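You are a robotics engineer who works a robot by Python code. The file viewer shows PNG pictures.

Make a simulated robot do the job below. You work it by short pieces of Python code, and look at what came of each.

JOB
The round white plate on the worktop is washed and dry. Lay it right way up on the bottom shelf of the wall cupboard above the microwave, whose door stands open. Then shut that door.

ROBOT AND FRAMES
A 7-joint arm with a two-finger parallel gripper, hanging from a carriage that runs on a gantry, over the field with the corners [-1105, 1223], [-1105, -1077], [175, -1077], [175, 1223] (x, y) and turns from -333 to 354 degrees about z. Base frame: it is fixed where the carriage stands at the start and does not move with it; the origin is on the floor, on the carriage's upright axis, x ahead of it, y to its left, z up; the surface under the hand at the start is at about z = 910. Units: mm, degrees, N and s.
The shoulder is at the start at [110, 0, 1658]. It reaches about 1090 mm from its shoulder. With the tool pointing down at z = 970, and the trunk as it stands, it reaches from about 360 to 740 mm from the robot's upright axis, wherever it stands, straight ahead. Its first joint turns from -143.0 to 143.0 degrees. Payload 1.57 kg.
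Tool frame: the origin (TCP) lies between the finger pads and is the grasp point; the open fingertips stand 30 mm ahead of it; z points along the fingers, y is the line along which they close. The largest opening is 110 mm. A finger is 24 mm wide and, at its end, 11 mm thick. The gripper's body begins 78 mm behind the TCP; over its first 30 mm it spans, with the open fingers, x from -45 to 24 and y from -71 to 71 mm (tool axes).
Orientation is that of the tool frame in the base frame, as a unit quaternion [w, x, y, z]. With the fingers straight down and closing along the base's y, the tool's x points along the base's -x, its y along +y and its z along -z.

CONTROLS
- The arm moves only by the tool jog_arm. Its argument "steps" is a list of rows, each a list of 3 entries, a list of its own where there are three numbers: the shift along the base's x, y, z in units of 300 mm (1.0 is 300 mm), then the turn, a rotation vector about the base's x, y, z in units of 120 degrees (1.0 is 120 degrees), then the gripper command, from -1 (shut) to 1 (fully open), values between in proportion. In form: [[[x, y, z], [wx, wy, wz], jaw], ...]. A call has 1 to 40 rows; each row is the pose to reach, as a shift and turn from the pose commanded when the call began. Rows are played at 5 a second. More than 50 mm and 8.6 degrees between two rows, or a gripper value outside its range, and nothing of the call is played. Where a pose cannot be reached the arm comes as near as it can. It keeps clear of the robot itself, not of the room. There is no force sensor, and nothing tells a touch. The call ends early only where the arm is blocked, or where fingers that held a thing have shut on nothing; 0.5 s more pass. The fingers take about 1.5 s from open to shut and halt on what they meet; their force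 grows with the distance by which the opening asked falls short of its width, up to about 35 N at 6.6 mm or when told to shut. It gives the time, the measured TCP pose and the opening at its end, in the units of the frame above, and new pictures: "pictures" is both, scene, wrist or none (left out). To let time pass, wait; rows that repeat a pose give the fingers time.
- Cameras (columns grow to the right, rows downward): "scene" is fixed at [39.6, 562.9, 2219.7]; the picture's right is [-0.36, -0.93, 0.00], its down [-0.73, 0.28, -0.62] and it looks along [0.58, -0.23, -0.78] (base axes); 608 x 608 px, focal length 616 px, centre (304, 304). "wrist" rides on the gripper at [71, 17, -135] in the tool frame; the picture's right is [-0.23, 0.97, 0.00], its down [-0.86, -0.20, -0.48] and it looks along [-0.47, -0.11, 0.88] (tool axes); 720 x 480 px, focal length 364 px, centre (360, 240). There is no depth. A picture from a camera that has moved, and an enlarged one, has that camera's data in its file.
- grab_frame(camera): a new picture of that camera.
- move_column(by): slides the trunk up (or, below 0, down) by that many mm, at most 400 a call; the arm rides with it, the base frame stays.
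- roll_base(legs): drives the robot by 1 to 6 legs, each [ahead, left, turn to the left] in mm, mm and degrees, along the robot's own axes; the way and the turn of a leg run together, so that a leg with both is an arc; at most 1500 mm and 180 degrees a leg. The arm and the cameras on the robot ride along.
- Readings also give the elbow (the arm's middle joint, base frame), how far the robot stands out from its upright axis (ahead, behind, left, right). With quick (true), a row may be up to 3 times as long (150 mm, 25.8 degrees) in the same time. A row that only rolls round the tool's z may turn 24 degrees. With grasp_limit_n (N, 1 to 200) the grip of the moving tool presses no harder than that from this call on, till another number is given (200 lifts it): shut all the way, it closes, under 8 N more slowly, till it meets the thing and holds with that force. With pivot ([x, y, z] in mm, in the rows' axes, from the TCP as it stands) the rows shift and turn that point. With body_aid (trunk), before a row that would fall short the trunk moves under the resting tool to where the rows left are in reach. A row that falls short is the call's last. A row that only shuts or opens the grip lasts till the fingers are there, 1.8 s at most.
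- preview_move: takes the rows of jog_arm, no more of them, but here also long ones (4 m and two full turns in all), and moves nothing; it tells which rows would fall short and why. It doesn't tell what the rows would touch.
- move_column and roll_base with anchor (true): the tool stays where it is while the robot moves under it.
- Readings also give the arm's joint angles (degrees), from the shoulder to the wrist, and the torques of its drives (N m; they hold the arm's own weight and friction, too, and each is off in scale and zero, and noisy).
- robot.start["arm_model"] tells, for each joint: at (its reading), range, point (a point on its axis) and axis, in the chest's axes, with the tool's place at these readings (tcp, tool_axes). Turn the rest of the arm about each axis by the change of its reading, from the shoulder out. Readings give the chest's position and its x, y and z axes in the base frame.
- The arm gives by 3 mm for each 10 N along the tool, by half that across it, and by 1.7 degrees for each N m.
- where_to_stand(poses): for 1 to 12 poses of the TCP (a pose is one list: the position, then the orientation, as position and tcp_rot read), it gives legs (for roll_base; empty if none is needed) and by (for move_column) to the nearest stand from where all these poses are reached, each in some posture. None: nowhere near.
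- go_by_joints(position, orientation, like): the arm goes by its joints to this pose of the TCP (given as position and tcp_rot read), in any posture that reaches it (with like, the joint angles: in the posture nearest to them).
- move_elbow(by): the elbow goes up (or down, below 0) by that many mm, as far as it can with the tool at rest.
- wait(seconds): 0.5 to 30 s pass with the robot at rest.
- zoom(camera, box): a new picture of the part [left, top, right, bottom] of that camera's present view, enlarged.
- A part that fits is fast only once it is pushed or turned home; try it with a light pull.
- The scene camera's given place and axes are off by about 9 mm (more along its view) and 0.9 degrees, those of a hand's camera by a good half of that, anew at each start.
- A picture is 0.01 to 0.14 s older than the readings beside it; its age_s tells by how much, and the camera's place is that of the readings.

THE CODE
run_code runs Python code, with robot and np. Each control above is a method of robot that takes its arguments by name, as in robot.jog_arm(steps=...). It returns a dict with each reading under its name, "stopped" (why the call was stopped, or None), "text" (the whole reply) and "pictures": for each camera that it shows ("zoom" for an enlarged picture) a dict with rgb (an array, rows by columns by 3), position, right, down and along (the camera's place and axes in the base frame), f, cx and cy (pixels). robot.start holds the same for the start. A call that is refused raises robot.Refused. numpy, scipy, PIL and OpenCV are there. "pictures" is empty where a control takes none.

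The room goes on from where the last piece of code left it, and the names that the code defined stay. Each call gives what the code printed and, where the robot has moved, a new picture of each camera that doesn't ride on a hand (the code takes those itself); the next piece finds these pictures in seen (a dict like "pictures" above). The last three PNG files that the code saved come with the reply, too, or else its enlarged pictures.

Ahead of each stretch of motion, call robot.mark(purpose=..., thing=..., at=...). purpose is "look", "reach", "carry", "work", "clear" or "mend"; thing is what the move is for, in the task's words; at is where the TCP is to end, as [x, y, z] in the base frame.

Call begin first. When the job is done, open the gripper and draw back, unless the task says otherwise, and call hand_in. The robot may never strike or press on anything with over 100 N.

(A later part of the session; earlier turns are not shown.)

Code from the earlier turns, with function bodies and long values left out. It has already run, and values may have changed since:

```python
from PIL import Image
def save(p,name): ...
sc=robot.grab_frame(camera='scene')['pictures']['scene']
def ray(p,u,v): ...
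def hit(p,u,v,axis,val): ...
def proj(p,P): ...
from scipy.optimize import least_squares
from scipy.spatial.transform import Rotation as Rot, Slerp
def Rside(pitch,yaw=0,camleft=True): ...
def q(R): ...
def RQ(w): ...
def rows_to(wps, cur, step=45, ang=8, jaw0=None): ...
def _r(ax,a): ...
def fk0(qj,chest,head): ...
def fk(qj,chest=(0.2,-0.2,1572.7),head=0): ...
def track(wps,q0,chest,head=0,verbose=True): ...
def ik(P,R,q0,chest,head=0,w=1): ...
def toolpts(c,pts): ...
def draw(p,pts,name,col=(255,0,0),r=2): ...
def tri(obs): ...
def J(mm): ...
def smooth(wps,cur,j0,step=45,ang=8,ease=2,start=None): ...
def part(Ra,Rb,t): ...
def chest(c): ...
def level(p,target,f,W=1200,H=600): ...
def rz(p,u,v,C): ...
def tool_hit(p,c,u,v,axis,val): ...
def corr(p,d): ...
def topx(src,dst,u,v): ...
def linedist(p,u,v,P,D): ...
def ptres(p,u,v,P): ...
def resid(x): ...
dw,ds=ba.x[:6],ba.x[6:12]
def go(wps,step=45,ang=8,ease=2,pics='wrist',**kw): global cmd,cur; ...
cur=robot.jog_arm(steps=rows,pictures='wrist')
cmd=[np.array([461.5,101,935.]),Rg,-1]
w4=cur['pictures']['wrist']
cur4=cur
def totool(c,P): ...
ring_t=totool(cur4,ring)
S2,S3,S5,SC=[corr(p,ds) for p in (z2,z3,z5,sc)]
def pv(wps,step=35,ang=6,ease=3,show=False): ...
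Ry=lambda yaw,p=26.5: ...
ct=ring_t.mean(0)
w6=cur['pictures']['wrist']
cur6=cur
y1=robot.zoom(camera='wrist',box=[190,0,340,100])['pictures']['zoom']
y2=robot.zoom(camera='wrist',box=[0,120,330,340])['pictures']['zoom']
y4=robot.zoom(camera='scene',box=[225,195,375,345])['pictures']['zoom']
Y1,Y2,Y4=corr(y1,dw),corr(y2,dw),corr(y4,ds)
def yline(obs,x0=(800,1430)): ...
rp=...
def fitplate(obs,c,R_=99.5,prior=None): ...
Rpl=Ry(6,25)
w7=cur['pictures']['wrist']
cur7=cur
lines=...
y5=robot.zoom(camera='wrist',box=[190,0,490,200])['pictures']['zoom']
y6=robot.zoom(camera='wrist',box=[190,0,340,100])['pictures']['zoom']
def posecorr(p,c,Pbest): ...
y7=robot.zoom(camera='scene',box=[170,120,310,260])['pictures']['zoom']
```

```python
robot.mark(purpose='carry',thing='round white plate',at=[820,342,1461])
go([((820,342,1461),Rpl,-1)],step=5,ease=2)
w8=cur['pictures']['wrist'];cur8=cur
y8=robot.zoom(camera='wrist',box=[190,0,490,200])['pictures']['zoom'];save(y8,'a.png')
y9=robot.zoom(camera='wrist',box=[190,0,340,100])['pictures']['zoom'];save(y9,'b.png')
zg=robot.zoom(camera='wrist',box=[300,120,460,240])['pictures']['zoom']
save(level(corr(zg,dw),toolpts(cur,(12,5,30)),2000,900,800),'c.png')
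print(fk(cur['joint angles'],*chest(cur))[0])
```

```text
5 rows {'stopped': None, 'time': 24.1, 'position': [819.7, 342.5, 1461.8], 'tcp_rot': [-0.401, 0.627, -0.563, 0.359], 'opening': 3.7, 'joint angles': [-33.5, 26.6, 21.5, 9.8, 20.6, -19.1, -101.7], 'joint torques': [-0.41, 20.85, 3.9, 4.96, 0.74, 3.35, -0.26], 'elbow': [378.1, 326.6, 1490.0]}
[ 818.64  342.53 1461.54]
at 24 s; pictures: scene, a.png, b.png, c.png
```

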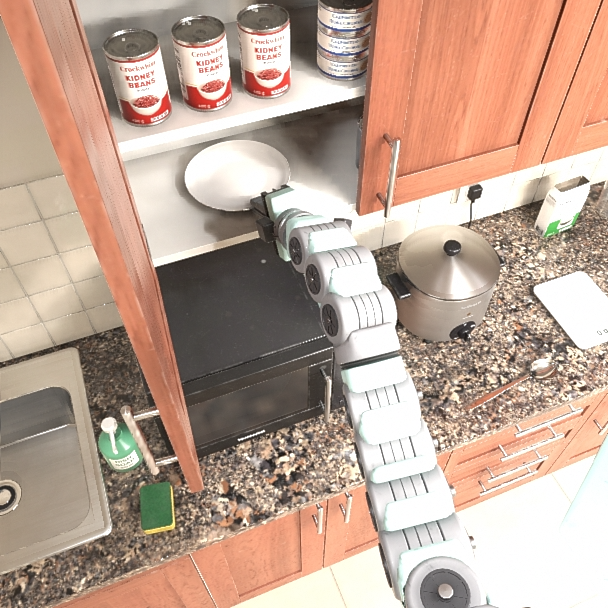

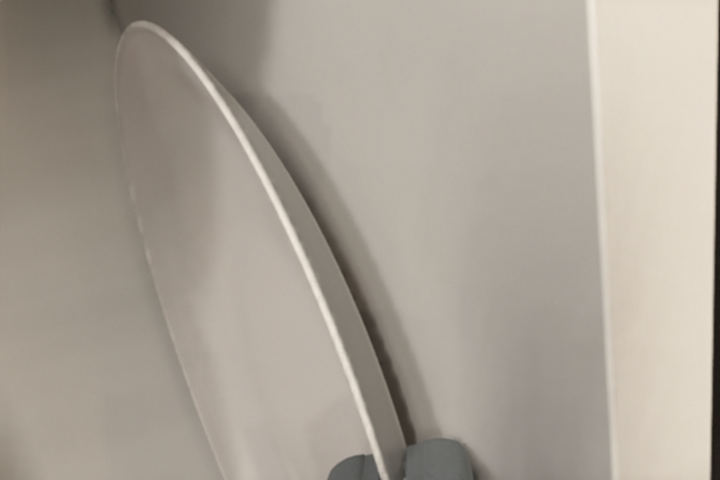

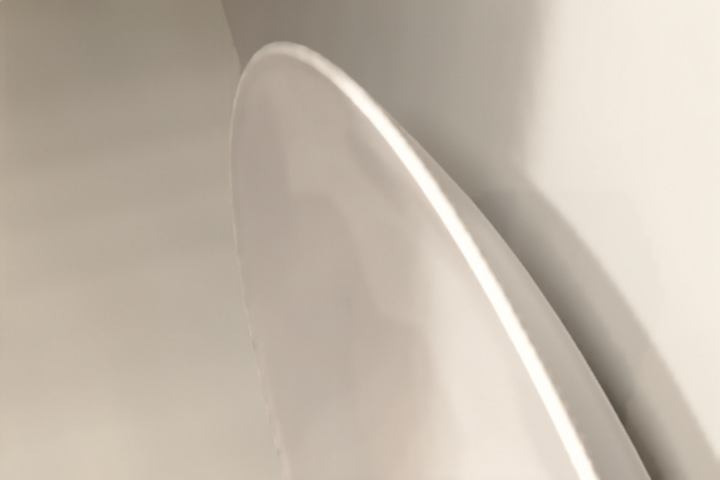

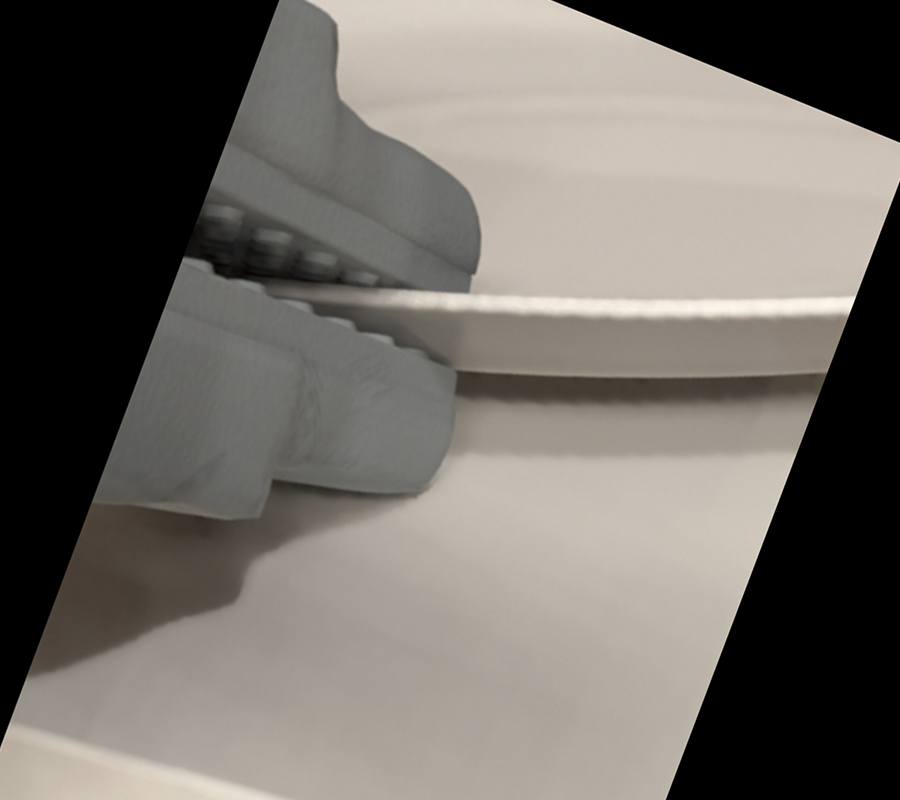

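```python
robot.mark(purpose='clear',thing='round white plate',at=[735,333,1490])
up=-Rpl.as_matrix()[:,1];back=-Rpl.as_matrix()[:,2]
ds_=[up*0.7,up*2.2,up*4.2+back*0.5,up*4.8+back*1.5]
cur=robot.jog_arm(steps=[[(d/300).tolist(),[0,0,0],J(14)] for d in ds_],pictures='wrist');print(cur['text'])
cmd=[cmd[0]+ds_[-1],Rpl,J(14)]
save(cur['pictures']['wrist'],'a.png')
zg=robot.zoom(camera='wrist',box=[300,120,460,240])['pictures']['zoom']
save(level(corr(zg,dw),toolpts(cur,(12,5,30)),2000,900,800),'c.png')
```

```text
time: 25.5
position: [821.9, 340.8, 1467.9]
tcp_rot: [-0.403, 0.627, -0.561, 0.361]
opening: 13.2
joint angles: [-33.2, 26.9, 21.2, 9.6, 20.1, -19.0, -101.9]
joint torques: [0.64, 16.31, 5.33, 3.89, 0.36, 0.95, -0.31]
elbow: [375.9, 325.1, 1489.7]
joints allow a turn about the tool's z of: [290.0, -80.0]
trunk travel left (down, up): [-511.0, 84.0]
robot x, y, heading: [-170.8, 269.7, -0.2]
stands out: [1027.0, 140.0, 160.0, 105.0]
chest position: [-170.7, 273.0, 1574.3]
chest axes: [[1.0, -0.0065, 0.0001], [0.0065, 1.0, 0.0001], [-0.0001, -0.0001, 1.0]]
at 26 s; pictures: scene, a.png, c.png
```

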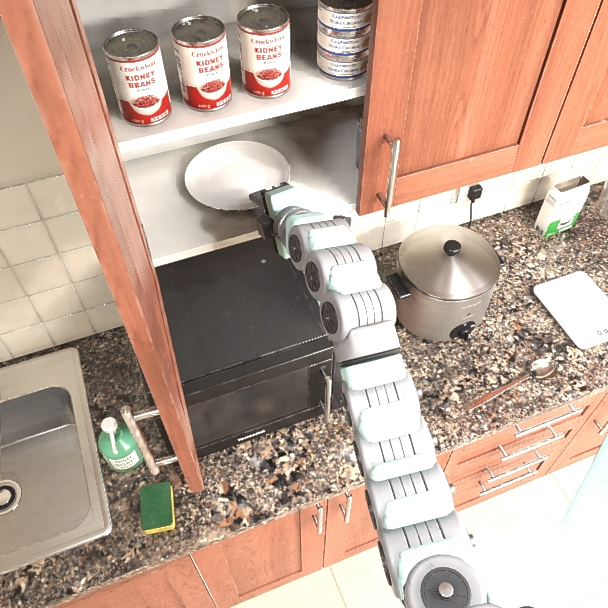

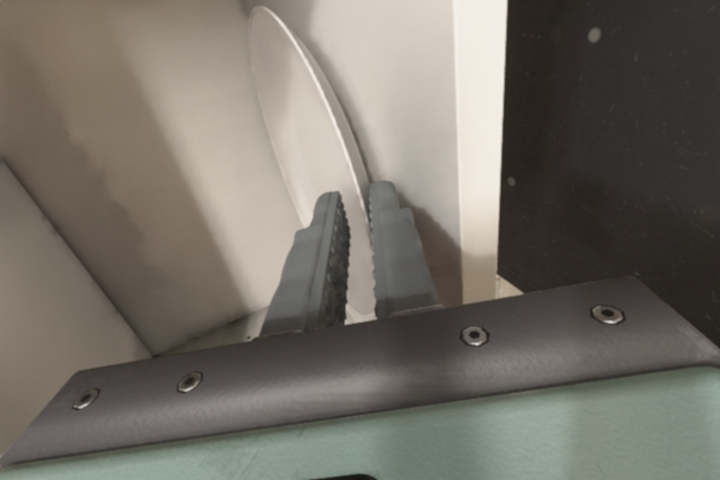

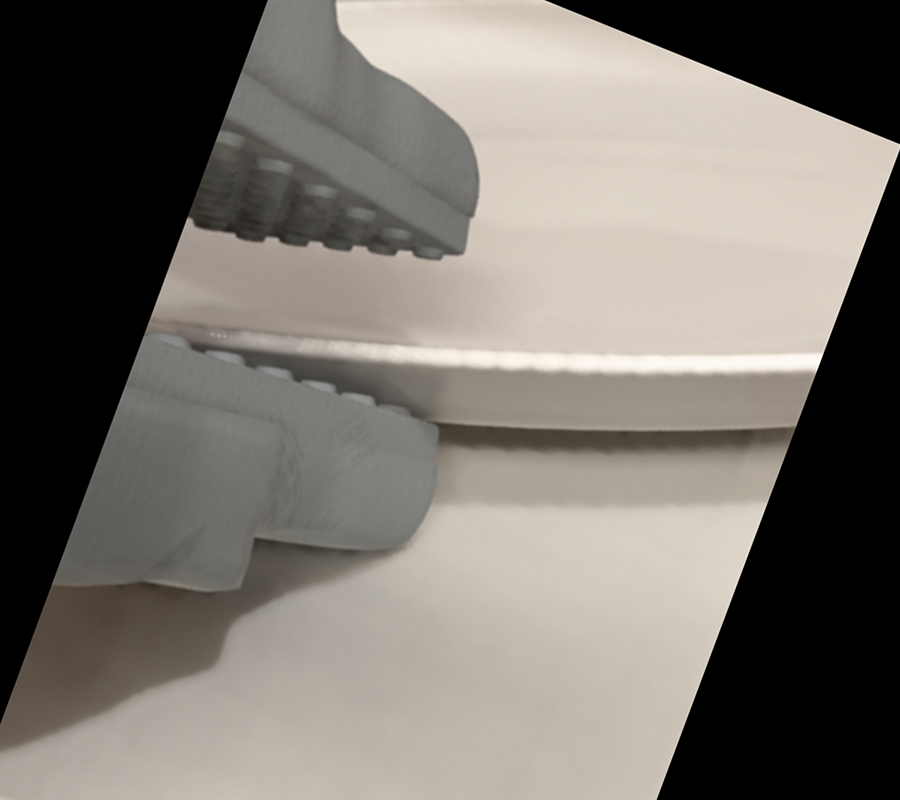

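```python
print('door corners',hit(S3,440,535,2,1421),hit(S3,495,519,2,1421),'right door',hit(S5,302,590,2,1421),hit(S5,282,563,2,1421))
print('right handle posts',hit(S5,432,183,0,773),hit(S5,398,481,0,773),'bar',hit(S5,491,196,0,740),hit(S5,439,590,0,740))
print('open handle posts',hit(S3,299,178,2,1598),hit(S3,380,381,2,1470),'bar',hit(S3,156,173,2,1615))
print('door hinge edge',hit(Y2,520,392,1,557),hit(Y2,520,381,0,792))
H=np.array([774.,574.])
def tip2tcp(tip,R): return np.array(tip,float)-R.apply([0,0,30])
def arc(phi,yaw,z=1665,rho=365,off=0,pitch=5):
    a=np.radians(phi);n=np.array([-np.cos(a),np.sin(a),0]);e=np.array([-np.sin(a),-np.cos(a),0]);R=Ry(yaw,pitch)
    cs=R.apply([[x,y,30] for x in(-12,12) for y in(-15,15)]);d=-(cs@n).min()
    P=np.r_[H,z]+e*rho;tipc=R.apply([0,0,30])
    return P-tipc+n*(tipc@n)+n*(d+off),R,J(14)
def doorclear(pts,phi):
    a=np.radians(phi);n=np.array([-np.cos(a),np.sin(a)]);e=np.array([-np.sin(a),-np.cos(a)])
    s_=(pts[:,:2]-H)@e;t=(pts[:,:2]-H)@n
    return np.sqrt((s_-np.clip(s_,0,400))**2+(t-np.clip(t,-18,0))**2+np.minimum(pts[:,2]-1420,0)**2)
def hand(P,R): return P+R.apply([[x,y,z] for x in(-65,0,30) for y in(-71,0,71) for z in(-78,-110,-140)]+[[x,y,z] for x in (50,100) for y in(-5,40) for z in(-120,-165)])
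def fing(P,R): return P+R.apply([[x,y,z] for x in(-12,12) for y in(-20,20) for z in(30,0,-40,-78)])
for chx in [(-330,273,1573),(-330,330,1573)]:
    P0=np.array([700,330,1500.])+np.array(chx)-[-169,273,1573]
    q1,e=ik(P0,Ry(0,22),np.array(cur['joint angles']),chx);print(chx,q1,e)
    B=[(tip2tcp((460,395,1570),Ry(-28,14)),Ry(-28,14),0),(tip2tcp((345,480,1630),Ry(-48,8)),Ry(-48,8),0),(tip2tcp((322,600,1660),Ry(-45,5)),Ry(-45,5),0),arc(93.4,-38,off=35)]
    o=track(B,q1,chx)
    print('arm',min(doorclear(x[2][:-1],93.4).min() for x in o),'hand',min(doorclear(hand(*fk(x[1],chx)[:2]),93.4).min() for x in o),'fing',min(doorclear(fing(*fk(x[1],chx)[:2]),93.4).min() for x in o))
    o=track([arc(p,y) for p,y in [(93,-38),(75,-38),(60,-36),(45,-30),(30,-20),(15,-10),(0,0)]],o[-1][1],chx)
```

```text
door corners [ 376.54  597.79 1421.  ] [ 375.24  580.7  1421.  ] right door [ 772.86  171.09 1421.  ] [ 788.52  172.03 1421.  ]
right handle posts [ 773.    136.78 1590.82] [ 773.    136.27 1462.13] bar [ 740.    134.13 1608.07] [ 740.    133.35 1436.99]
open handle posts [ 407.34  600.16 1598.  ] [ 408.04  600.29 1470.  ] bar [ 411.96  632.77 1615.  ]
door hinge edge [ 773.74  557.   1549.04] [ 792.    570.58 1547.82]
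(-330, 273, 1573) [-22.31  18.66  21.5   25.08  21.73 -29.94 -73.7 ] 0.002254808024742989
   [ 434.3   408.67 1577.26] [-58.38  19.6   26.98  24.11 -26.28 -35.29 -61.22] err 0.0 elb [ 109.38  462.18 1457.61] wr [ 234.66  514.77 1633.61]
   [ 325.12  502.08 1634.18] [-80.36  26.35  19.77  14.77 -79.87 -33.69 -49.6 ] err 0.0 elb [  13.46  636.79 1509.75] wr [ 170.7   673.51 1666.58]
   [ 300.87  621.13 1662.61] [-78.08  31.48   9.69   7.45 -94.76 -34.45 -33.78] err 0.0 elb [ -33.28  698.33 1566.12] wr [ 136.71  785.22 1682.9 ]
   [ 388.8   659.59 1667.61] [-55.22  37.    -2.71  -1.24 -85.55 -33.2  -15.35] err 3.0 elb [  24.28  673.25 1634.62] wr [ 203.94  799.82 1686.99]
arm 121.70679047351946 hand 25.952223091308937 fing 19.410199133880774
   [ 386.5   622.07 1667.61] [-58.48  31.92   0.62   7.02 -88.85 -32.35 -33.53] err 0.1 elb [  31.01  670.34 1574.39] wr [ 203.66  765.06 1687.94]
   [ 395.75  505.91 1667.61] [-55.26  26.48   4.36  16.9  -81.96 -30.88 -57.15] err 0.0 elb [  65.14  616.24 1515.1 ] wr [ 212.84  648.83 1687.92]
   [ 430.68  414.33 1667.61] [-45.21  24.57   5.01  20.98 -70.02 -30.09 -68.18] err 0.0 elb [ 111.29  548.3  1498.22] wr [ 242.9   550.76 1687.91]
   [ 486.94  333.94 1667.61] [-30.73  23.84   4.03  22.93 -52.45 -28.97 -75.26] err 0.0 elb [ 158.99  461.3  1493.36] wr [ 285.91  449.99 1687.91]
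   [ 560.5   269.81 1667.61] [-14.39  24.47   2.34  21.83 -30.24 -26.33 -79.27] err 0.0 elb [ 199.39  361.03 1500.14] wr [ 342.37  349.19 1687.91]
   [ 647.83  227.23 1667.61] [ -1.86  27.71   0.89  15.4  -11.57 -20.12 -83.12] err 0.0 elb [ 231.91  279.56 1532.33] wr [ 419.22  267.53 1687.91]
   [ 742.81  209.   1667.61] [   5.24   37.      0.14   -1.27   14.97   -7.04 -104.54] err 16.2 elb [ 247.2   228.72 1634.91] wr [ 495.33  210.93 1681.98]
(-330, 330, 1573) [-22.31  18.66  21.5   25.08  21.73 -29.94 -73.7 ] 0.002254808160274045
   [ 434.3   408.67 1577.26] [-48.12  18.36  28.1   27.06 -15.59 -37.12 -61.01] err 0.0 elb [ 123.67  454.28 1454.72] wr [ 234.67  514.78 1633.61]
   [ 325.12  502.08 1634.18] [-78.87  23.69  24.42  18.42 -69.67 -34.61 -57.91] err 0.0 elb [  36.08  649.46 1489.78] wr [ 170.71  673.51 1666.58]
   [ 300.87  621.13 1662.61] [-83.02  28.39  16.24  12.47 -88.74 -33.12 -45.61] err 0.0 elb [ -23.25  729.69 1533.16] wr [ 136.72  785.24 1682.91]
   [ 388.8   659.59 1667.61] [-70.58  31.69   9.96   7.66 -86.59 -30.28 -35.45] err 0.0 elb [  22.32  724.78 1571.91] wr [ 205.86  802.46 1687.9 ]
arm 121.70049733120229 hand 25.949336526021202 fing 19.44677988708899
   [ 386.5   622.07 1667.61] [-74.01  29.66  14.32  11.06 -81.46 -29.66 -43.7 ] err 0.0 elb [  26.7   708.24 1549.73] wr [ 203.61  764.99 1687.92]
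   [ 395.75  505.91 1667.61] [-72.14  25.05  23.22  18.11 -60.32 -30.45 -60.44] err 0.0 elb [  68.43  627.57 1509.76] wr [ 212.85  648.83 1687.92]
   [ 430.68  414.33 1667.61] [-58.67  22.92  25.21  21.86 -41.95 -31.48 -66.98] err 0.0 elb [ 118.42  536.84 1496.55] wr [ 242.91  550.76 1687.92]
   [ 486.94  333.94 1667.61] [-41.44  22.61  23.91  23.25 -23.1  -30.17 -70.2 ] err 0.0 elb [ 159.19  439.57 1495.34] wr [ 285.92  449.99 1687.91]
   [ 560.5   269.81 1667.61] [-26.12  24.22  20.51  20.87  -5.43 -25.49 -76.89] err 0.0 elb [ 190.37  356.35 1505.64] wr [ 342.37  349.19 1687.91]
   [ 647.83  227.23 1667.61] [-11.7   28.43  12.78  13.85   4.77 -18.7  -90.97] err 0.0 elb [ 226.42  304.31 1540.87] wr [ 419.22  267.54 1687.91]
   [ 742.81  209.   1667.61] [   9.56   37.      0.42   -1.39   27.32   -7.37 -116.67] err 23.2 elb [ 242.31  247.77 1634.01] wr [ 488.93  214.12 1679.65]
at 26 s; pictures: none, as the robot has not moved
```

```python
def T(tip,yaw,p): R=Ry(yaw,p);return tip2tcp(tip,R),R,J(14)
def arc0(phi,yaw,off=0): return arc(phi,yaw,z=1660,rho=362,off=off,pitch=0)
for chx in [(-295,273,1573),(-305,300,1573)]:
    P0=np.array([690,330,1505.])+np.array(chx)-[-169,273,1573]
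    q1,e=ik(P0,Ry(0,20),np.array(cur['joint angles']),chx);print(chx,q1,e)
    B=[T((450,375,1575),-28,10),T((325,465,1635),-50,3),T((300,605,1660),-46,0),arc0(93.4,-38,off=35)]
    rows,poses=smooth(B,cur,0,start=(P0,Ry(0,20)))
    o=track(poses,q1,chx,verbose=False)
    for x in o:
        P,R,pts=fk(x[1],chx);print(x[0].round(),x[1].round(),round(np.linalg.norm(P-x[0])),'arm',doorclear(pts[:-1],93.4).min().round(),'hand',doorclear(hand(P,R),93.4).min().round(),'fing',doorclear(fing(P,R),93.4).min().round())
    o=track([arc0(p,y) for p,y in [(93,-38),(75,-38),(60,-36),(45,-30),(30,-20),(15,-10),(0,0)]],o[-1][1],chx)
```

```text
(-295, 273, 1573) [-20.72  17.96  21.25  26.28  21.77 -30.01 -71.87] 0.002430799595848182
[ 552.  333. 1512.] [-22.  18.  22.  27.  20. -31. -69.] 0 arm 239.0 hand 171.0 fing 223.0
[ 528.  341. 1525.] [-25.  17.  23.  29.  15. -33. -64.] 0 arm 219.0 hand 155.0 fing 213.0
[ 510.  348. 1535.] [-28.  17.  25.  30.  10. -34. -61.] 0 arm 203.0 hand 140.0 fing 202.0
[ 492.  355. 1545.] [-32.  17.  26.  30.   5. -36. -59.] 0 arm 190.0 hand 126.0 fing 191.0
[ 474.  363. 1554.] [-36.  17.  26.  31.  -0. -37. -59.] 0 arm 176.0 hand 112.0 fing 179.0
[ 457.  371. 1563.] [-41.  17.  27.  30.  -7. -38. -59.] 0 arm 165.0 hand 100.0 fing 168.0
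[ 440.  380. 1572.] [-47.  17.  28.  30. -15. -39. -59.] 0 arm 156.0 hand 89.0 fing 155.0
[ 422.  390. 1581.] [-53.  17.  28.  29. -23. -39. -61.] 0 arm 149.0 hand 79.0 fing 142.0
[ 405.  400. 1589.] [-58.  17.  28.  28. -31. -39. -63.] 0 arm 147.0 hand 73.0 fing 132.0
[ 388.  410. 1597.] [-63.  17.  28.  27. -39. -39. -64.] 0 arm 148.0 hand 68.0 fing 124.0
[ 371.  421. 1605.] [-67.  18.  27.  26. -46. -38. -65.] 0 arm 151.0 hand 64.0 fing 118.0
[ 355.  432. 1612.] [-72.  19.  26.  25. -54. -38. -66.] 0 arm 157.0 hand 61.0 fing 114.0
[ 339.  446. 1619.] [-76.  20.  26.  23. -61. -37. -65.] 0 arm 163.0 hand 57.0 fing 111.0
[ 324.  459. 1626.] [-79.  21.  25.  22. -69. -36. -63.] 0 arm 172.0 hand 59.0 fing 109.0
[ 314.  477. 1632.] [-82.  22.  23.  20. -76. -36. -59.] 0 arm 178.0 hand 62.0 fing 102.0
[ 303.  495. 1638.] [-84.  23.  22.  18. -83. -35. -56.] 0 arm 185.0 hand 69.0 fing 98.0
[ 298.  515. 1643.] [-86.  24.  21.  17. -86. -35. -53.] 0 arm 196.0 hand 78.0 fing 88.0
[ 293.  535. 1647.] [-87.  25.  19.  16. -89. -35. -51.] 0 arm 207.0 hand 91.0 fing 79.0
[ 289.  556. 1651.] [-87.  26.  18.  15. -92. -34. -48.] 0 arm 219.0 hand 106.0 fing 68.0
[ 285.  577. 1654.] [-88.  27.  17.  13. -94. -35. -45.] 0 arm 232.0 hand 123.0 fing 62.0
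[ 282.  598. 1657.] [-87.  28.  15.  12. -97. -35. -42.] 0 arm 246.0 hand 140.0 fing 62.0
[ 279.  619. 1660.] [-87.  29.  13.  10. -99. -35. -39.] 0 arm 260.0 hand 159.0 fing 66.0
[ 307.  647. 1660.] [-83.  30.  11.   9. -98. -34. -34.] 0 arm 256.0 hand 161.0 fing 53.0
[ 328.  651. 1660.] [-80.  30.  10.   8. -97. -33. -32.] 0 arm 244.0 hand 149.0 fing 41.0
[ 349.  656. 1660.] [-77.  31.   9.   7. -96. -33. -30.] 0 arm 232.0 hand 135.0 fing 32.0
[ 377.  658. 1660.] [-73.  32.   7.   5. -95. -32. -27.] 0 arm 215.0 hand 115.0 fing 34.0
[ 392.  659. 1660.] [-71.  32.   6.   5. -94. -32. -25.] 0 arm 206.0 hand 106.0 fing 35.0
   [ 389.37  621.23 1660.  ] [-75.82  29.58  11.43   9.14 -90.17 -30.36 -35.44] err 0.1 elb [  30.92  680.11 1535.97] wr [ 205.79  764.72 1660.  ]
   [ 398.83  505.75 1660.  ] [-75.74  24.05  20.48  17.64 -70.49 -30.25 -55.15] err 0.0 elb [  71.72  606.33 1484.6 ] wr [ 215.23  649.22 1660.  ]
   [ 433.79  414.86 1660.  ] [-62.85  21.37  22.45  22.37 -53.04 -31.18 -63.97] err 0.0 elb [ 126.44  521.27 1466.42] wr [ 245.29  551.82 1660.  ]
   [ 489.85  335.22 1660.  ] [-44.87  20.48  21.08  25.06 -34.18 -30.43 -68.06] err 0.0 elb [ 174.43  424.94 1461.4 ] wr [ 288.07  451.72 1659.99]
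   [ 563.   271.8 1660. ] [-28.08  21.32  18.52  24.22 -13.67 -26.54 -71.73] err 0.0 elb [ 209.74  332.47 1466.84] wr [ 344.05  351.49 1659.99]
   [ 649.75  229.81 1660.  ] [-16.48  24.53  13.92  18.57   0.46 -19.88 -82.66] err 0.0 elb [ 245.07  278.95 1490.33] wr [ 420.28  270.27 1659.99]
   [ 744.  212. 1660.] [  -0.14   30.99    3.98    7.45   14.2   -11.2  -102.32] err 0.1 elb [ 283.37  234.67 1556.15] wr [ 510.93  212.01 1659.98]
(-305, 300, 1573) [-20.72  17.96  21.25  26.28  21.77 -30.01 -71.87] 0.0024307998136039333
[ 542.  357. 1512.] [-22.  18.  22.  27.  20. -31. -69.] 0 arm 215.0 hand 148.0 fing 199.0
[ 520.  360. 1526.] [-24.  17.  23.  29.  15. -33. -64.] 0 arm 200.0 hand 136.0 fing 194.0
[ 486.  367. 1546.] [-30.  17.  25.  30.   6. -36. -60.] 0 arm 178.0 hand 114.0 fing 178.0
[ 453.  378. 1565.] [-38.  17.  28.  31.  -4. -38. -58.] 0 arm 160.0 hand 94.0 fing 160.0
[ 420.  390. 1582.] [-48.  17.  29.  30. -19. -39. -60.] 0 arm 149.0 hand 79.0 fing 142.0
[ 403.  399. 1590.] [-53.  17.  27.  29. -29. -39. -64.] 0 arm 148.0 hand 74.0 fing 132.0
[ 385.  408. 1599.] [-57.  17.  27.  28. -37. -39. -65.] 0 arm 150.0 hand 70.0 fing 126.0
[ 369.  420. 1606.] [-62.  18.  27.  27. -44. -39. -67.] 0 arm 153.0 hand 66.0 fing 119.0
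[ 352.  432. 1613.] [-67.  18.  26.  26. -52. -38. -67.] 0 arm 159.0 hand 63.0 fing 116.0
[ 338.  446. 1620.] [-71.  19.  25.  25. -59. -37. -67.] 0 arm 164.0 hand 58.0 fing 112.0
[ 323.  460. 1627.] [-75.  20.  25.  23. -66. -37. -65.] 0 arm 173.0 hand 60.0 fing 109.0
[ 313.  478. 1633.] [-78.  21.  24.  21. -73. -36. -62.] 0 arm 179.0 hand 62.0 fing 102.0
[ 303.  496. 1639.] [-81.  22.  22.  19. -79. -35. -59.] 0 arm 186.0 hand 70.0 fing 98.0
[ 298.  516. 1643.] [-83.  23.  21.  18. -82. -35. -57.] 0 arm 196.0 hand 79.0 fing 87.0
[ 292.  536. 1647.] [-84.  24.  20.  17. -85. -35. -55.] 0 arm 208.0 hand 92.0 fing 78.0
[ 289.  557. 1651.] [-85.  25.  19.  16. -88. -34. -53.] 0 arm 220.0 hand 106.0 fing 67.0
[ 285.  578. 1655.] [-86.  26.  18.  15. -91. -34. -50.] 0 arm 233.0 hand 123.0 fing 62.0
[ 282.  599. 1657.] [-86.  26.  16.  14. -94. -34. -47.] 0 arm 246.0 hand 141.0 fing 62.0
[ 279.  620. 1660.] [-86.  27.  15.  12. -96. -34. -44.] 0 arm 260.0 hand 160.0 fing 66.0
[ 307.  647. 1660.] [-83.  28.  13.  11. -95. -33. -40.] 0 arm 256.0 hand 161.0 fing 53.0
[ 328.  651. 1660.] [-81.  29.  12.  10. -94. -32. -37.] 0 arm 244.0 hand 149.0 fing 41.0
[ 349.  656. 1660.] [-78.  30.  11.   9. -93. -32. -35.] 0 arm 232.0 hand 135.0 fing 32.0
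[ 377.  658. 1660.] [-74.  30.  10.   8. -92. -31. -33.] 0 arm 215.0 hand 115.0 fing 34.0
[ 392.  659. 1660.] [-72.  31.   9.   7. -92. -31. -31.] 0 arm 206.0 hand 106.0 fing 35.0
   [ 389.37  621.23 1660.  ] [-75.84  28.43  13.42  11.02 -86.5  -29.71 -39.85] err 0.0 elb [  33.14  692.45 1523.8 ] wr [ 205.78  764.71 1660.  ]
   [ 398.83  505.75 1660.  ] [-72.44  23.25  21.03  18.96 -66.27 -30.44 -57.93] err 0.0 elb [  78.3   611.89 1478.56] wr [ 215.23  649.21 1660.  ]
   [ 433.79  414.86 1660.  ] [-58.21  21.    22.08  23.29 -49.72 -31.32 -65.47] err 0.0 elb [ 130.37  524.59 1463.82] wr [ 245.29  551.82 1659.99]
   [ 489.85  335.22 1660.  ] [-40.38  20.46  20.4   25.35 -31.37 -30.15 -68.78] err 0.0 elb [ 173.57  428.54 1460.94] wr [ 288.07  451.72 1659.99]
   [ 563.   271.8 1660. ] [-24.38  21.58  17.76  23.83 -11.44 -25.82 -72.85] err 0.0 elb [ 205.38  338.95 1468.2 ] wr [ 344.05  351.49 1659.99]
   [ 649.75  229.81 1660.  ] [-12.83  25.09  12.76  17.64   2.32 -19.01 -84.98] err 0.0 elb [ 240.03  287.31 1495.03] wr [ 420.27  270.27 1659.99]
   [ 744.  212. 1660.] [   5.18   32.65    1.82    4.58   19.18   -9.23 -107.64] err 0.1 elb [ 274.79  238.93 1575.34] wr [ 510.87  212.03 1659.96]
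at 26 s; pictures: none, as the robot has not moved
```

```python
robot.mark(purpose='clear',thing='round white plate',at=[690,329,1512])
bk=Ry(6,17).apply([0,0,-1])
ok=go([(cmd[0]+bk*35,Rpl,J(14)),((690,329,1512),Ry(0,14),J(14))],step=32,ang=5,ease=3)
w9=cur['pictures']['wrist'];save(w9,'a.png')
if ok and not cur['stopped']:
    robot.mark(purpose='reach',thing='cupboard door',at=[392,659,1660])
    cur=robot.roll_base(legs=[[-133,0,0]]);print(cur['text'])
    w10=robot.grab_frame(camera='wrist')['pictures']['wrist'];save(level(corr(w10,dw),(850,420,1480),600,900,900),'a.png')
    yy=robot.zoom(camera='scene',box=[150,110,330,290])['pictures']['zoom'];save(yy,'b.png')
    print(fk(cur['joint angles'],*chest(cur))[0])
```

```text
8 rows {'stopped': None, 'time': 27.5, 'position': [694.0, 326.3, 1510.1], 'tcp_rot': [-0.434, 0.558, -0.558, 0.435], 'opening': 13.3, 'joint angles': [-27.3, 16.4, 29.6, 25.2, 29.2, -25.7, -65.6], 'joint torques': [0.81, 15.06, 6.15, 1.62, -0.5, 1.34, -0.29], 'elbow': [301.8, 246.5, 1421.4]}
time: 29.0
position: [558.9, 326.4, 1511.7]
tcp_rot: [-0.434, 0.558, -0.558, 0.435]
opening: 13.3
joint angles: [-27.3, 16.4, 29.6, 25.2, 29.2, -25.7, -65.7]
joint torques: [0.12, 13.91, 6.96, 1.86, -0.57, 1.28, -0.17]
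elbow: [167.7, 244.0, 1422.3]
trunk travel left (down, up): [-511.0, 84.0]
robot x, y, heading: [-302.1, 269.5, -0.3]
stands out: [897.0, 140.0, 130.0, 110.0]
chest position: [-304.9, 274.2, 1573.0]
chest axes: [[1.0, -0.0089, 0.0], [0.0089, 1.0, 0.0], [0.0, 0.0, 1.0]]
[ 559.13  325.82 1510.62]
at 29 s; pictures: scene, a.png, b.png
```

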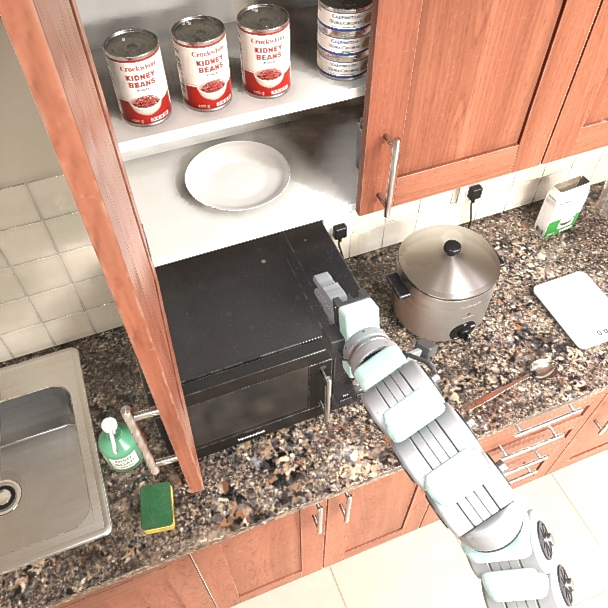

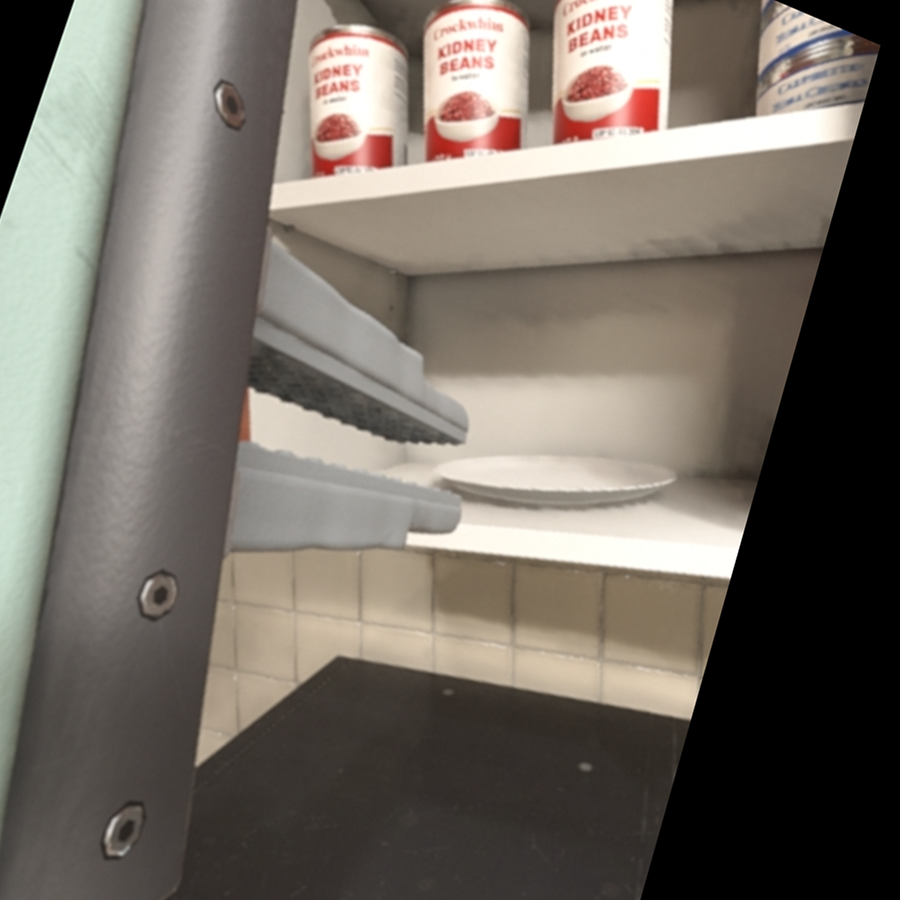

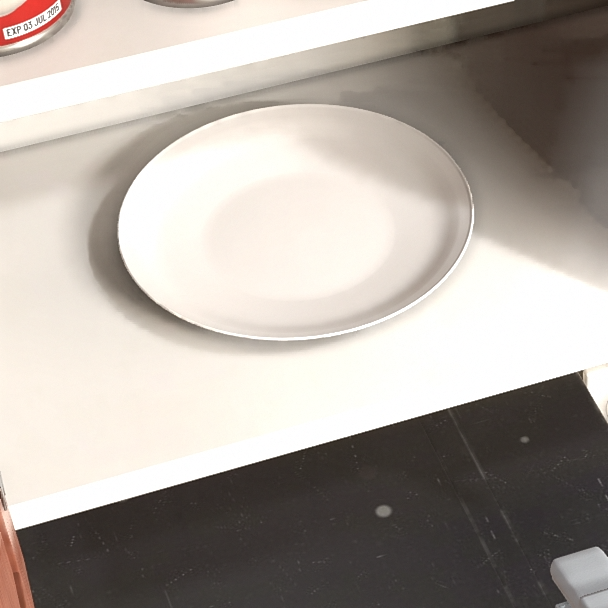

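```python
YY=corr(yy,ds)
P=np.array([hit(YY,u,v,2,1456) for u,v in [(118,232),(310,104),(474,212),(283,340),(160,306),(420,300)]])
print('plate',least_squares(lambda q:np.hypot(P[:,0]-q[0],P[:,1]-q[1])-q[2],[930,350,100]).x)
cmd=[np.array([558.8,326,1511.]),Ry(0.1,14),J(14)]
def arc0(phi,yaw,off=0,p=0): return arc(phi,yaw,z=1660,rho=362,off=off,pitch=p)
B=[T((455,378,1580),-28,-2),T((330,468,1638),-50,-5),T((305,607,1660),-46,-2),arc0(93.4,-38,off=25)]
D=[arc0(p,y) for p,y in [(93,-38),(75,-38),(60,-36),(45,-30),(30,-20),(15,-10),(-1,0)]]
rows,_=smooth(B+D,cur,cmd[2],45,8,0,start=cmd);t=robot.preview_move(steps=rows)['text'];print(len(rows),t)
if t.startswith('every'):
    robot.mark(purpose='reach',thing='cupboard door',at=B[-1][0].round().tolist())
    if go(B,step=40,ang=6,ease=2):
        w11=cur['pictures']['wrist'];cur11=cur
        l11=level(corr(w11,dw),(420,610,1640),600,900,900)
        draw(l11,[[376.5,597.8,z] for z in range(1420,1800,20)]+[[375.2,580.7,z] for z in range(1420,1800,20)]+[[412,633,1611]],'a.png')
```

```text
plate [930.27 354.67  99.74]
28 every row is in reach
18 rows {'stopped': None, 'time': 33.1, 'position': [390.0, 650.6, 1660.6], 'tcp_rot': [-0.306, 0.309, -0.636, 0.637], 'opening': 13.3, 'joint angles': [-75.4, 33.2, 9.9, 3.4, -94.4, -30.8, -22.7], 'joint torques': [-1.1, 16.85, 0.58, 1.68, -1.98, 0.49, -0.32], 'elbow': [20.1, 690.9, 1578.6]}
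at 33 s; pictures: scene, a.png
```

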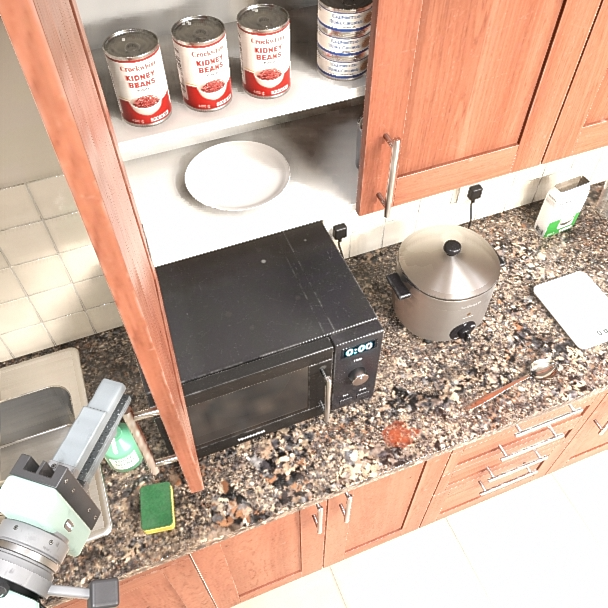

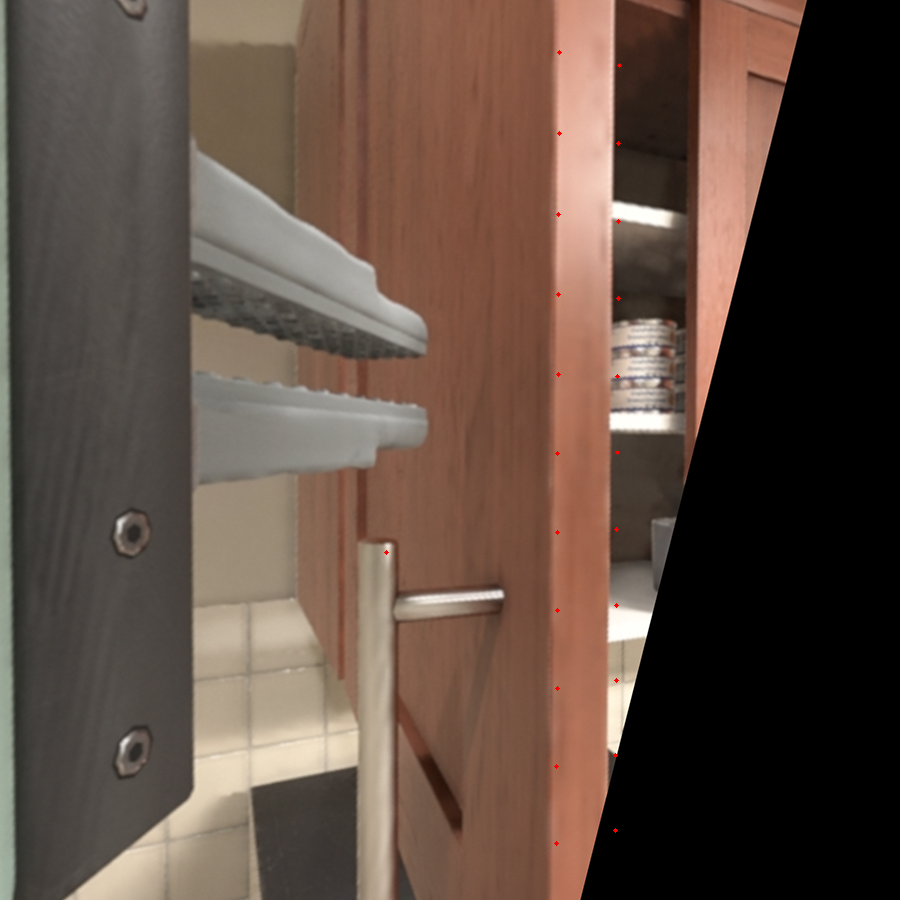

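```python
phis=[90,80,70,60,50,40,30,20,10,0.3]
D=[arc0(p,float(np.interp(p,[0,15,30,45,60,75,93],[0,-10,-20,-30,-36,-38,-38]))) for p in phis]
robot.mark(purpose='work',thing='cupboard door',at=D[-1][0].round().tolist())
if go(D,step=21,ang=5,ease=5):
    w12=cur['pictures']['wrist'];cur12=cur
    save(level(corr(w12,dw),(774,200,1620),600,900,1000),'a.png')
    ya=robot.zoom(camera='scene',box=[310,140,410,240])['pictures']['zoom'];save(ya,'b.png')
    print(fk(cur['joint angles'],*chest(cur))[0],cmd[0])
```

```text
35 rows {'stopped': None, 'time': 40.9, 'position': [742.7, 210.8, 1660.2], 'tcp_rot': [-0.499, 0.498, -0.501, 0.502], 'opening': 13.3, 'joint angles': [-7.0, 32.5, 8.1, 4.9, 19.2, -9.5, -109.2], 'joint torques': [0.01, 20.55, 1.12, 4.89, 0.67, 1.44, -0.36], 'elbow': [274.7, 243.1, 1572.8]}
[ 741.33  210.81 1658.73] [ 742.08  212.11 1660.  ]
at 41 s; pictures: scene, a.png, b.png
```

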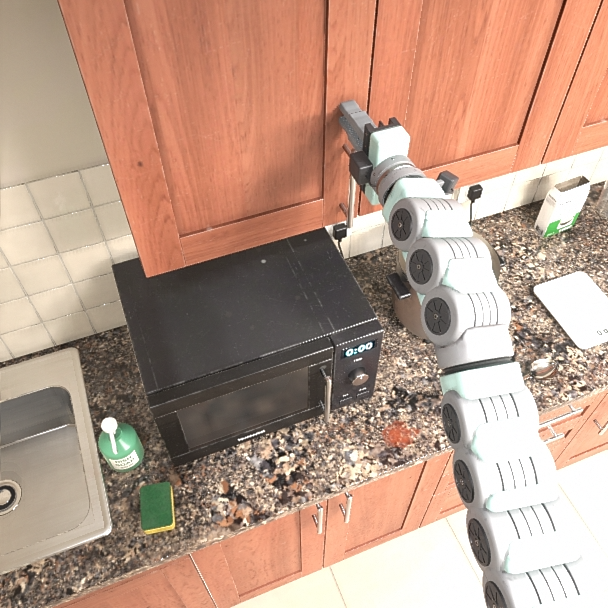

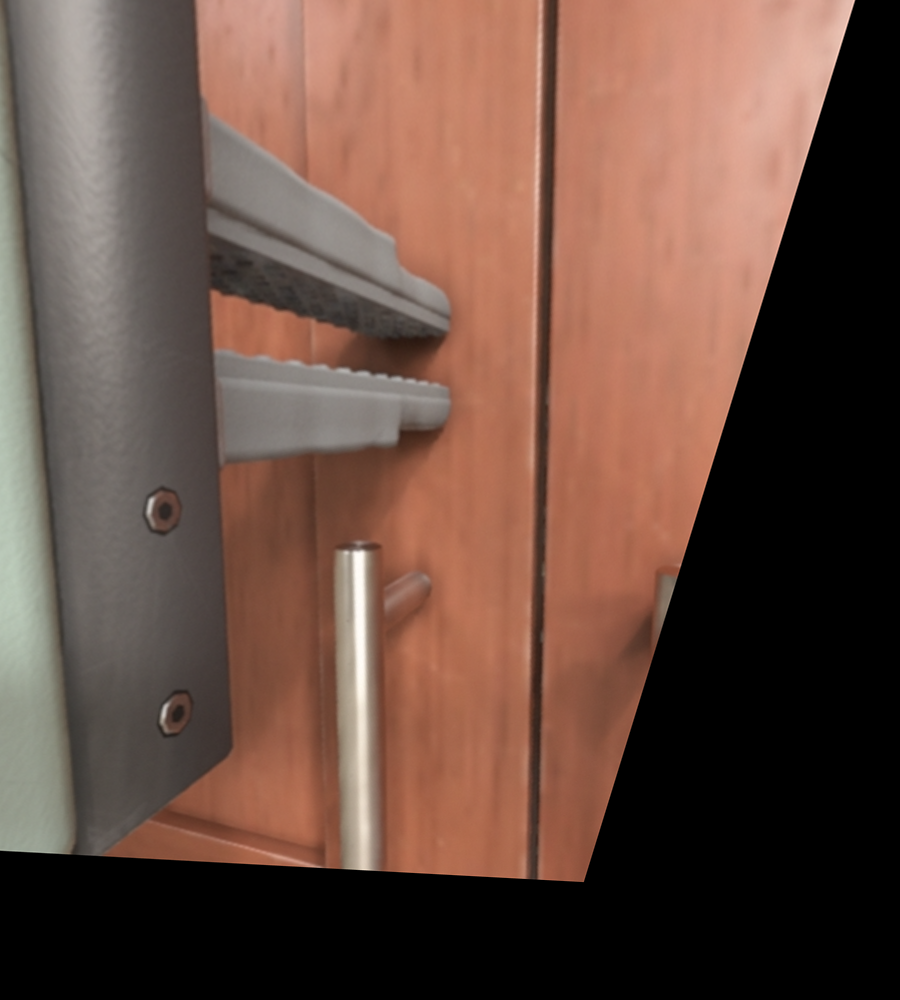

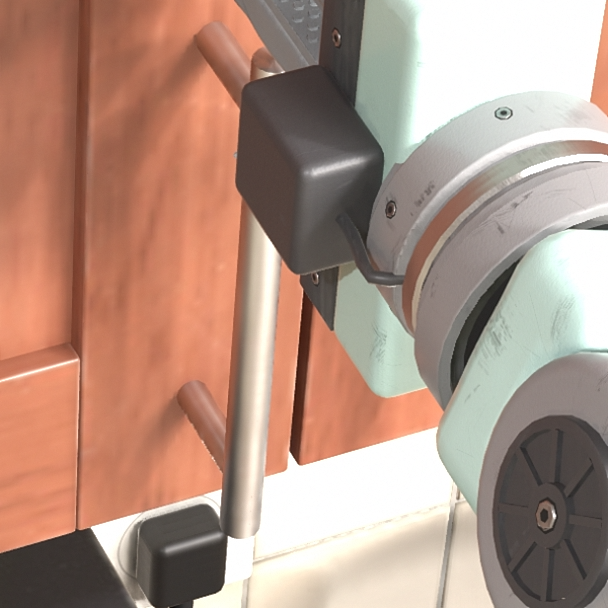

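```python
YA=corr(ya,ds)
for uv in [(2,550),(90,525),(287,469),(299,463),(436,428)]: print(uv,hit(YA,*uv,2,1420))
yb=robot.zoom(camera='scene',box=[120,220,220,320])['pictures']['zoom'];save(yb,'a.png')
Image.fromarray(ya['rgb'][400:520,230:400]).resize((1020,720),Image.BICUBIC).save('b.png')
yc=robot.zoom(camera='wrist',box=[280,110,420,230])['pictures']['zoom'];save(yc,'c.png')
```

```text
(2, 550) [ 773.74  269.03 1420.  ]
(90, 525) [ 773.74  240.5  1420.  ]
(287, 469) [ 773.74  175.47 1420.  ]
(299, 463) [ 774.77  170.99 1420.  ]
(436, 428) [ 773.21  125.45 1420.  ]
at 41 s; pictures: a.png, b.png, c.png
```

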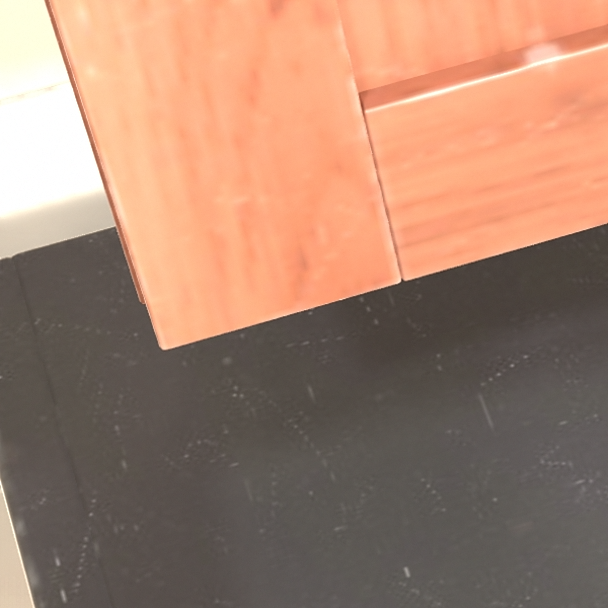

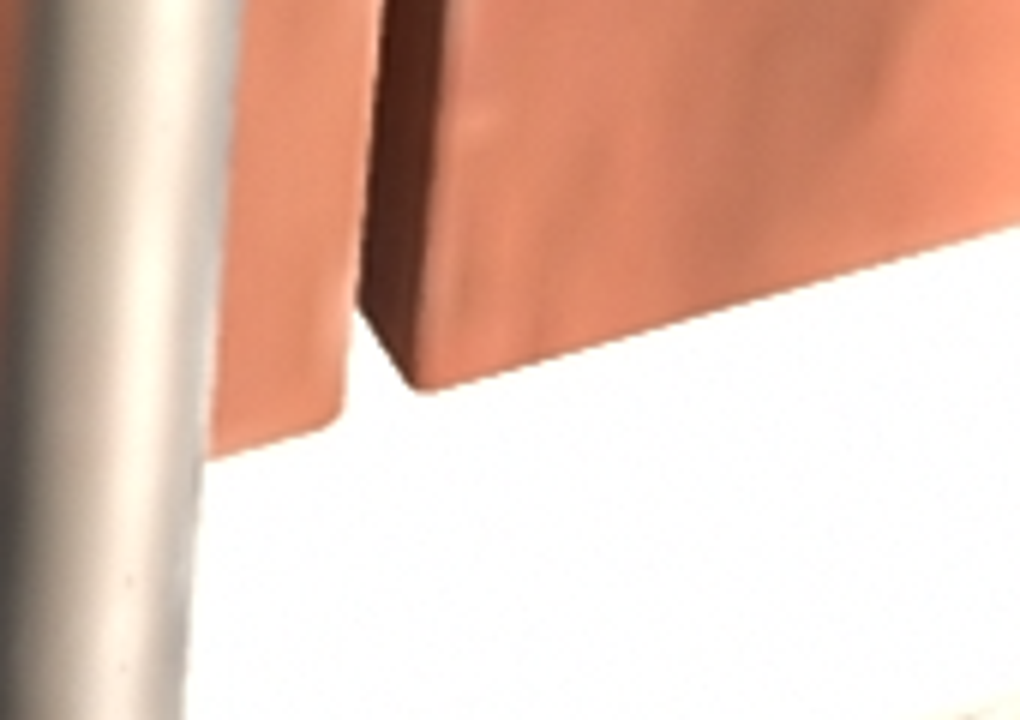

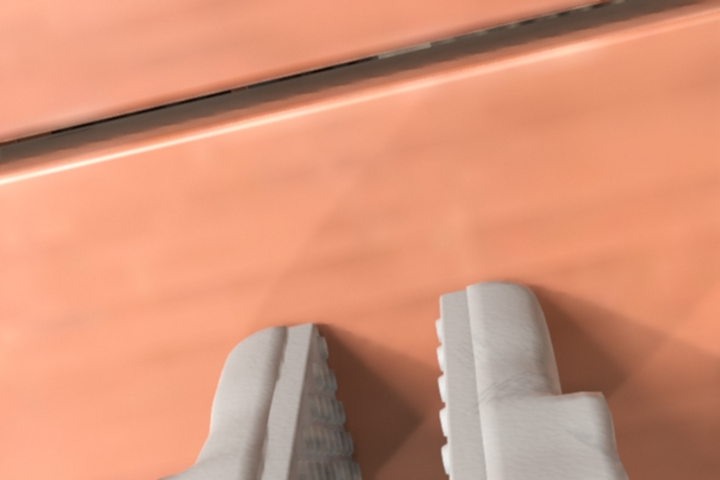

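```python
robot.mark(purpose='clear',thing='cupboard door',at=[580,212,1660])
go([((680,212,1660),cmd[1],J(14)),((580,212,1660),cmd[1],1)],step=30,ease=2)
save(level(corr(cur['pictures']['wrist'],dw),(774,230,1600),600,900,1000),'a.png')
yd=robot.zoom(camera='scene',box=[310,140,410,240])['pictures']['zoom'];save(yd,'b.png')
e=robot.grab_frame(camera='scene');print(e.get('opening'))
Image.fromarray(np.hstack([sc['rgb'],e['pictures']['scene']['rgb']])).save('c.png')
```

```text
8 rows {'stopped': None, 'time': 43.0, 'position': [580.2, 210.4, 1658.3], 'tcp_rot': [-0.498, 0.498, -0.502, 0.502], 'opening': 106.5, 'joint angles': [-10.6, 21.6, 20.5, 23.4, 28.5, -22.9, -83.1], 'joint torques': [0.09, 16.13, 3.69, 2.09, 0.07, 1.28, -0.38], 'elbow': [196.7, 193.7, 1472.0]}
None
at 43 s; pictures: scene, a.png, b.png, c.png
```

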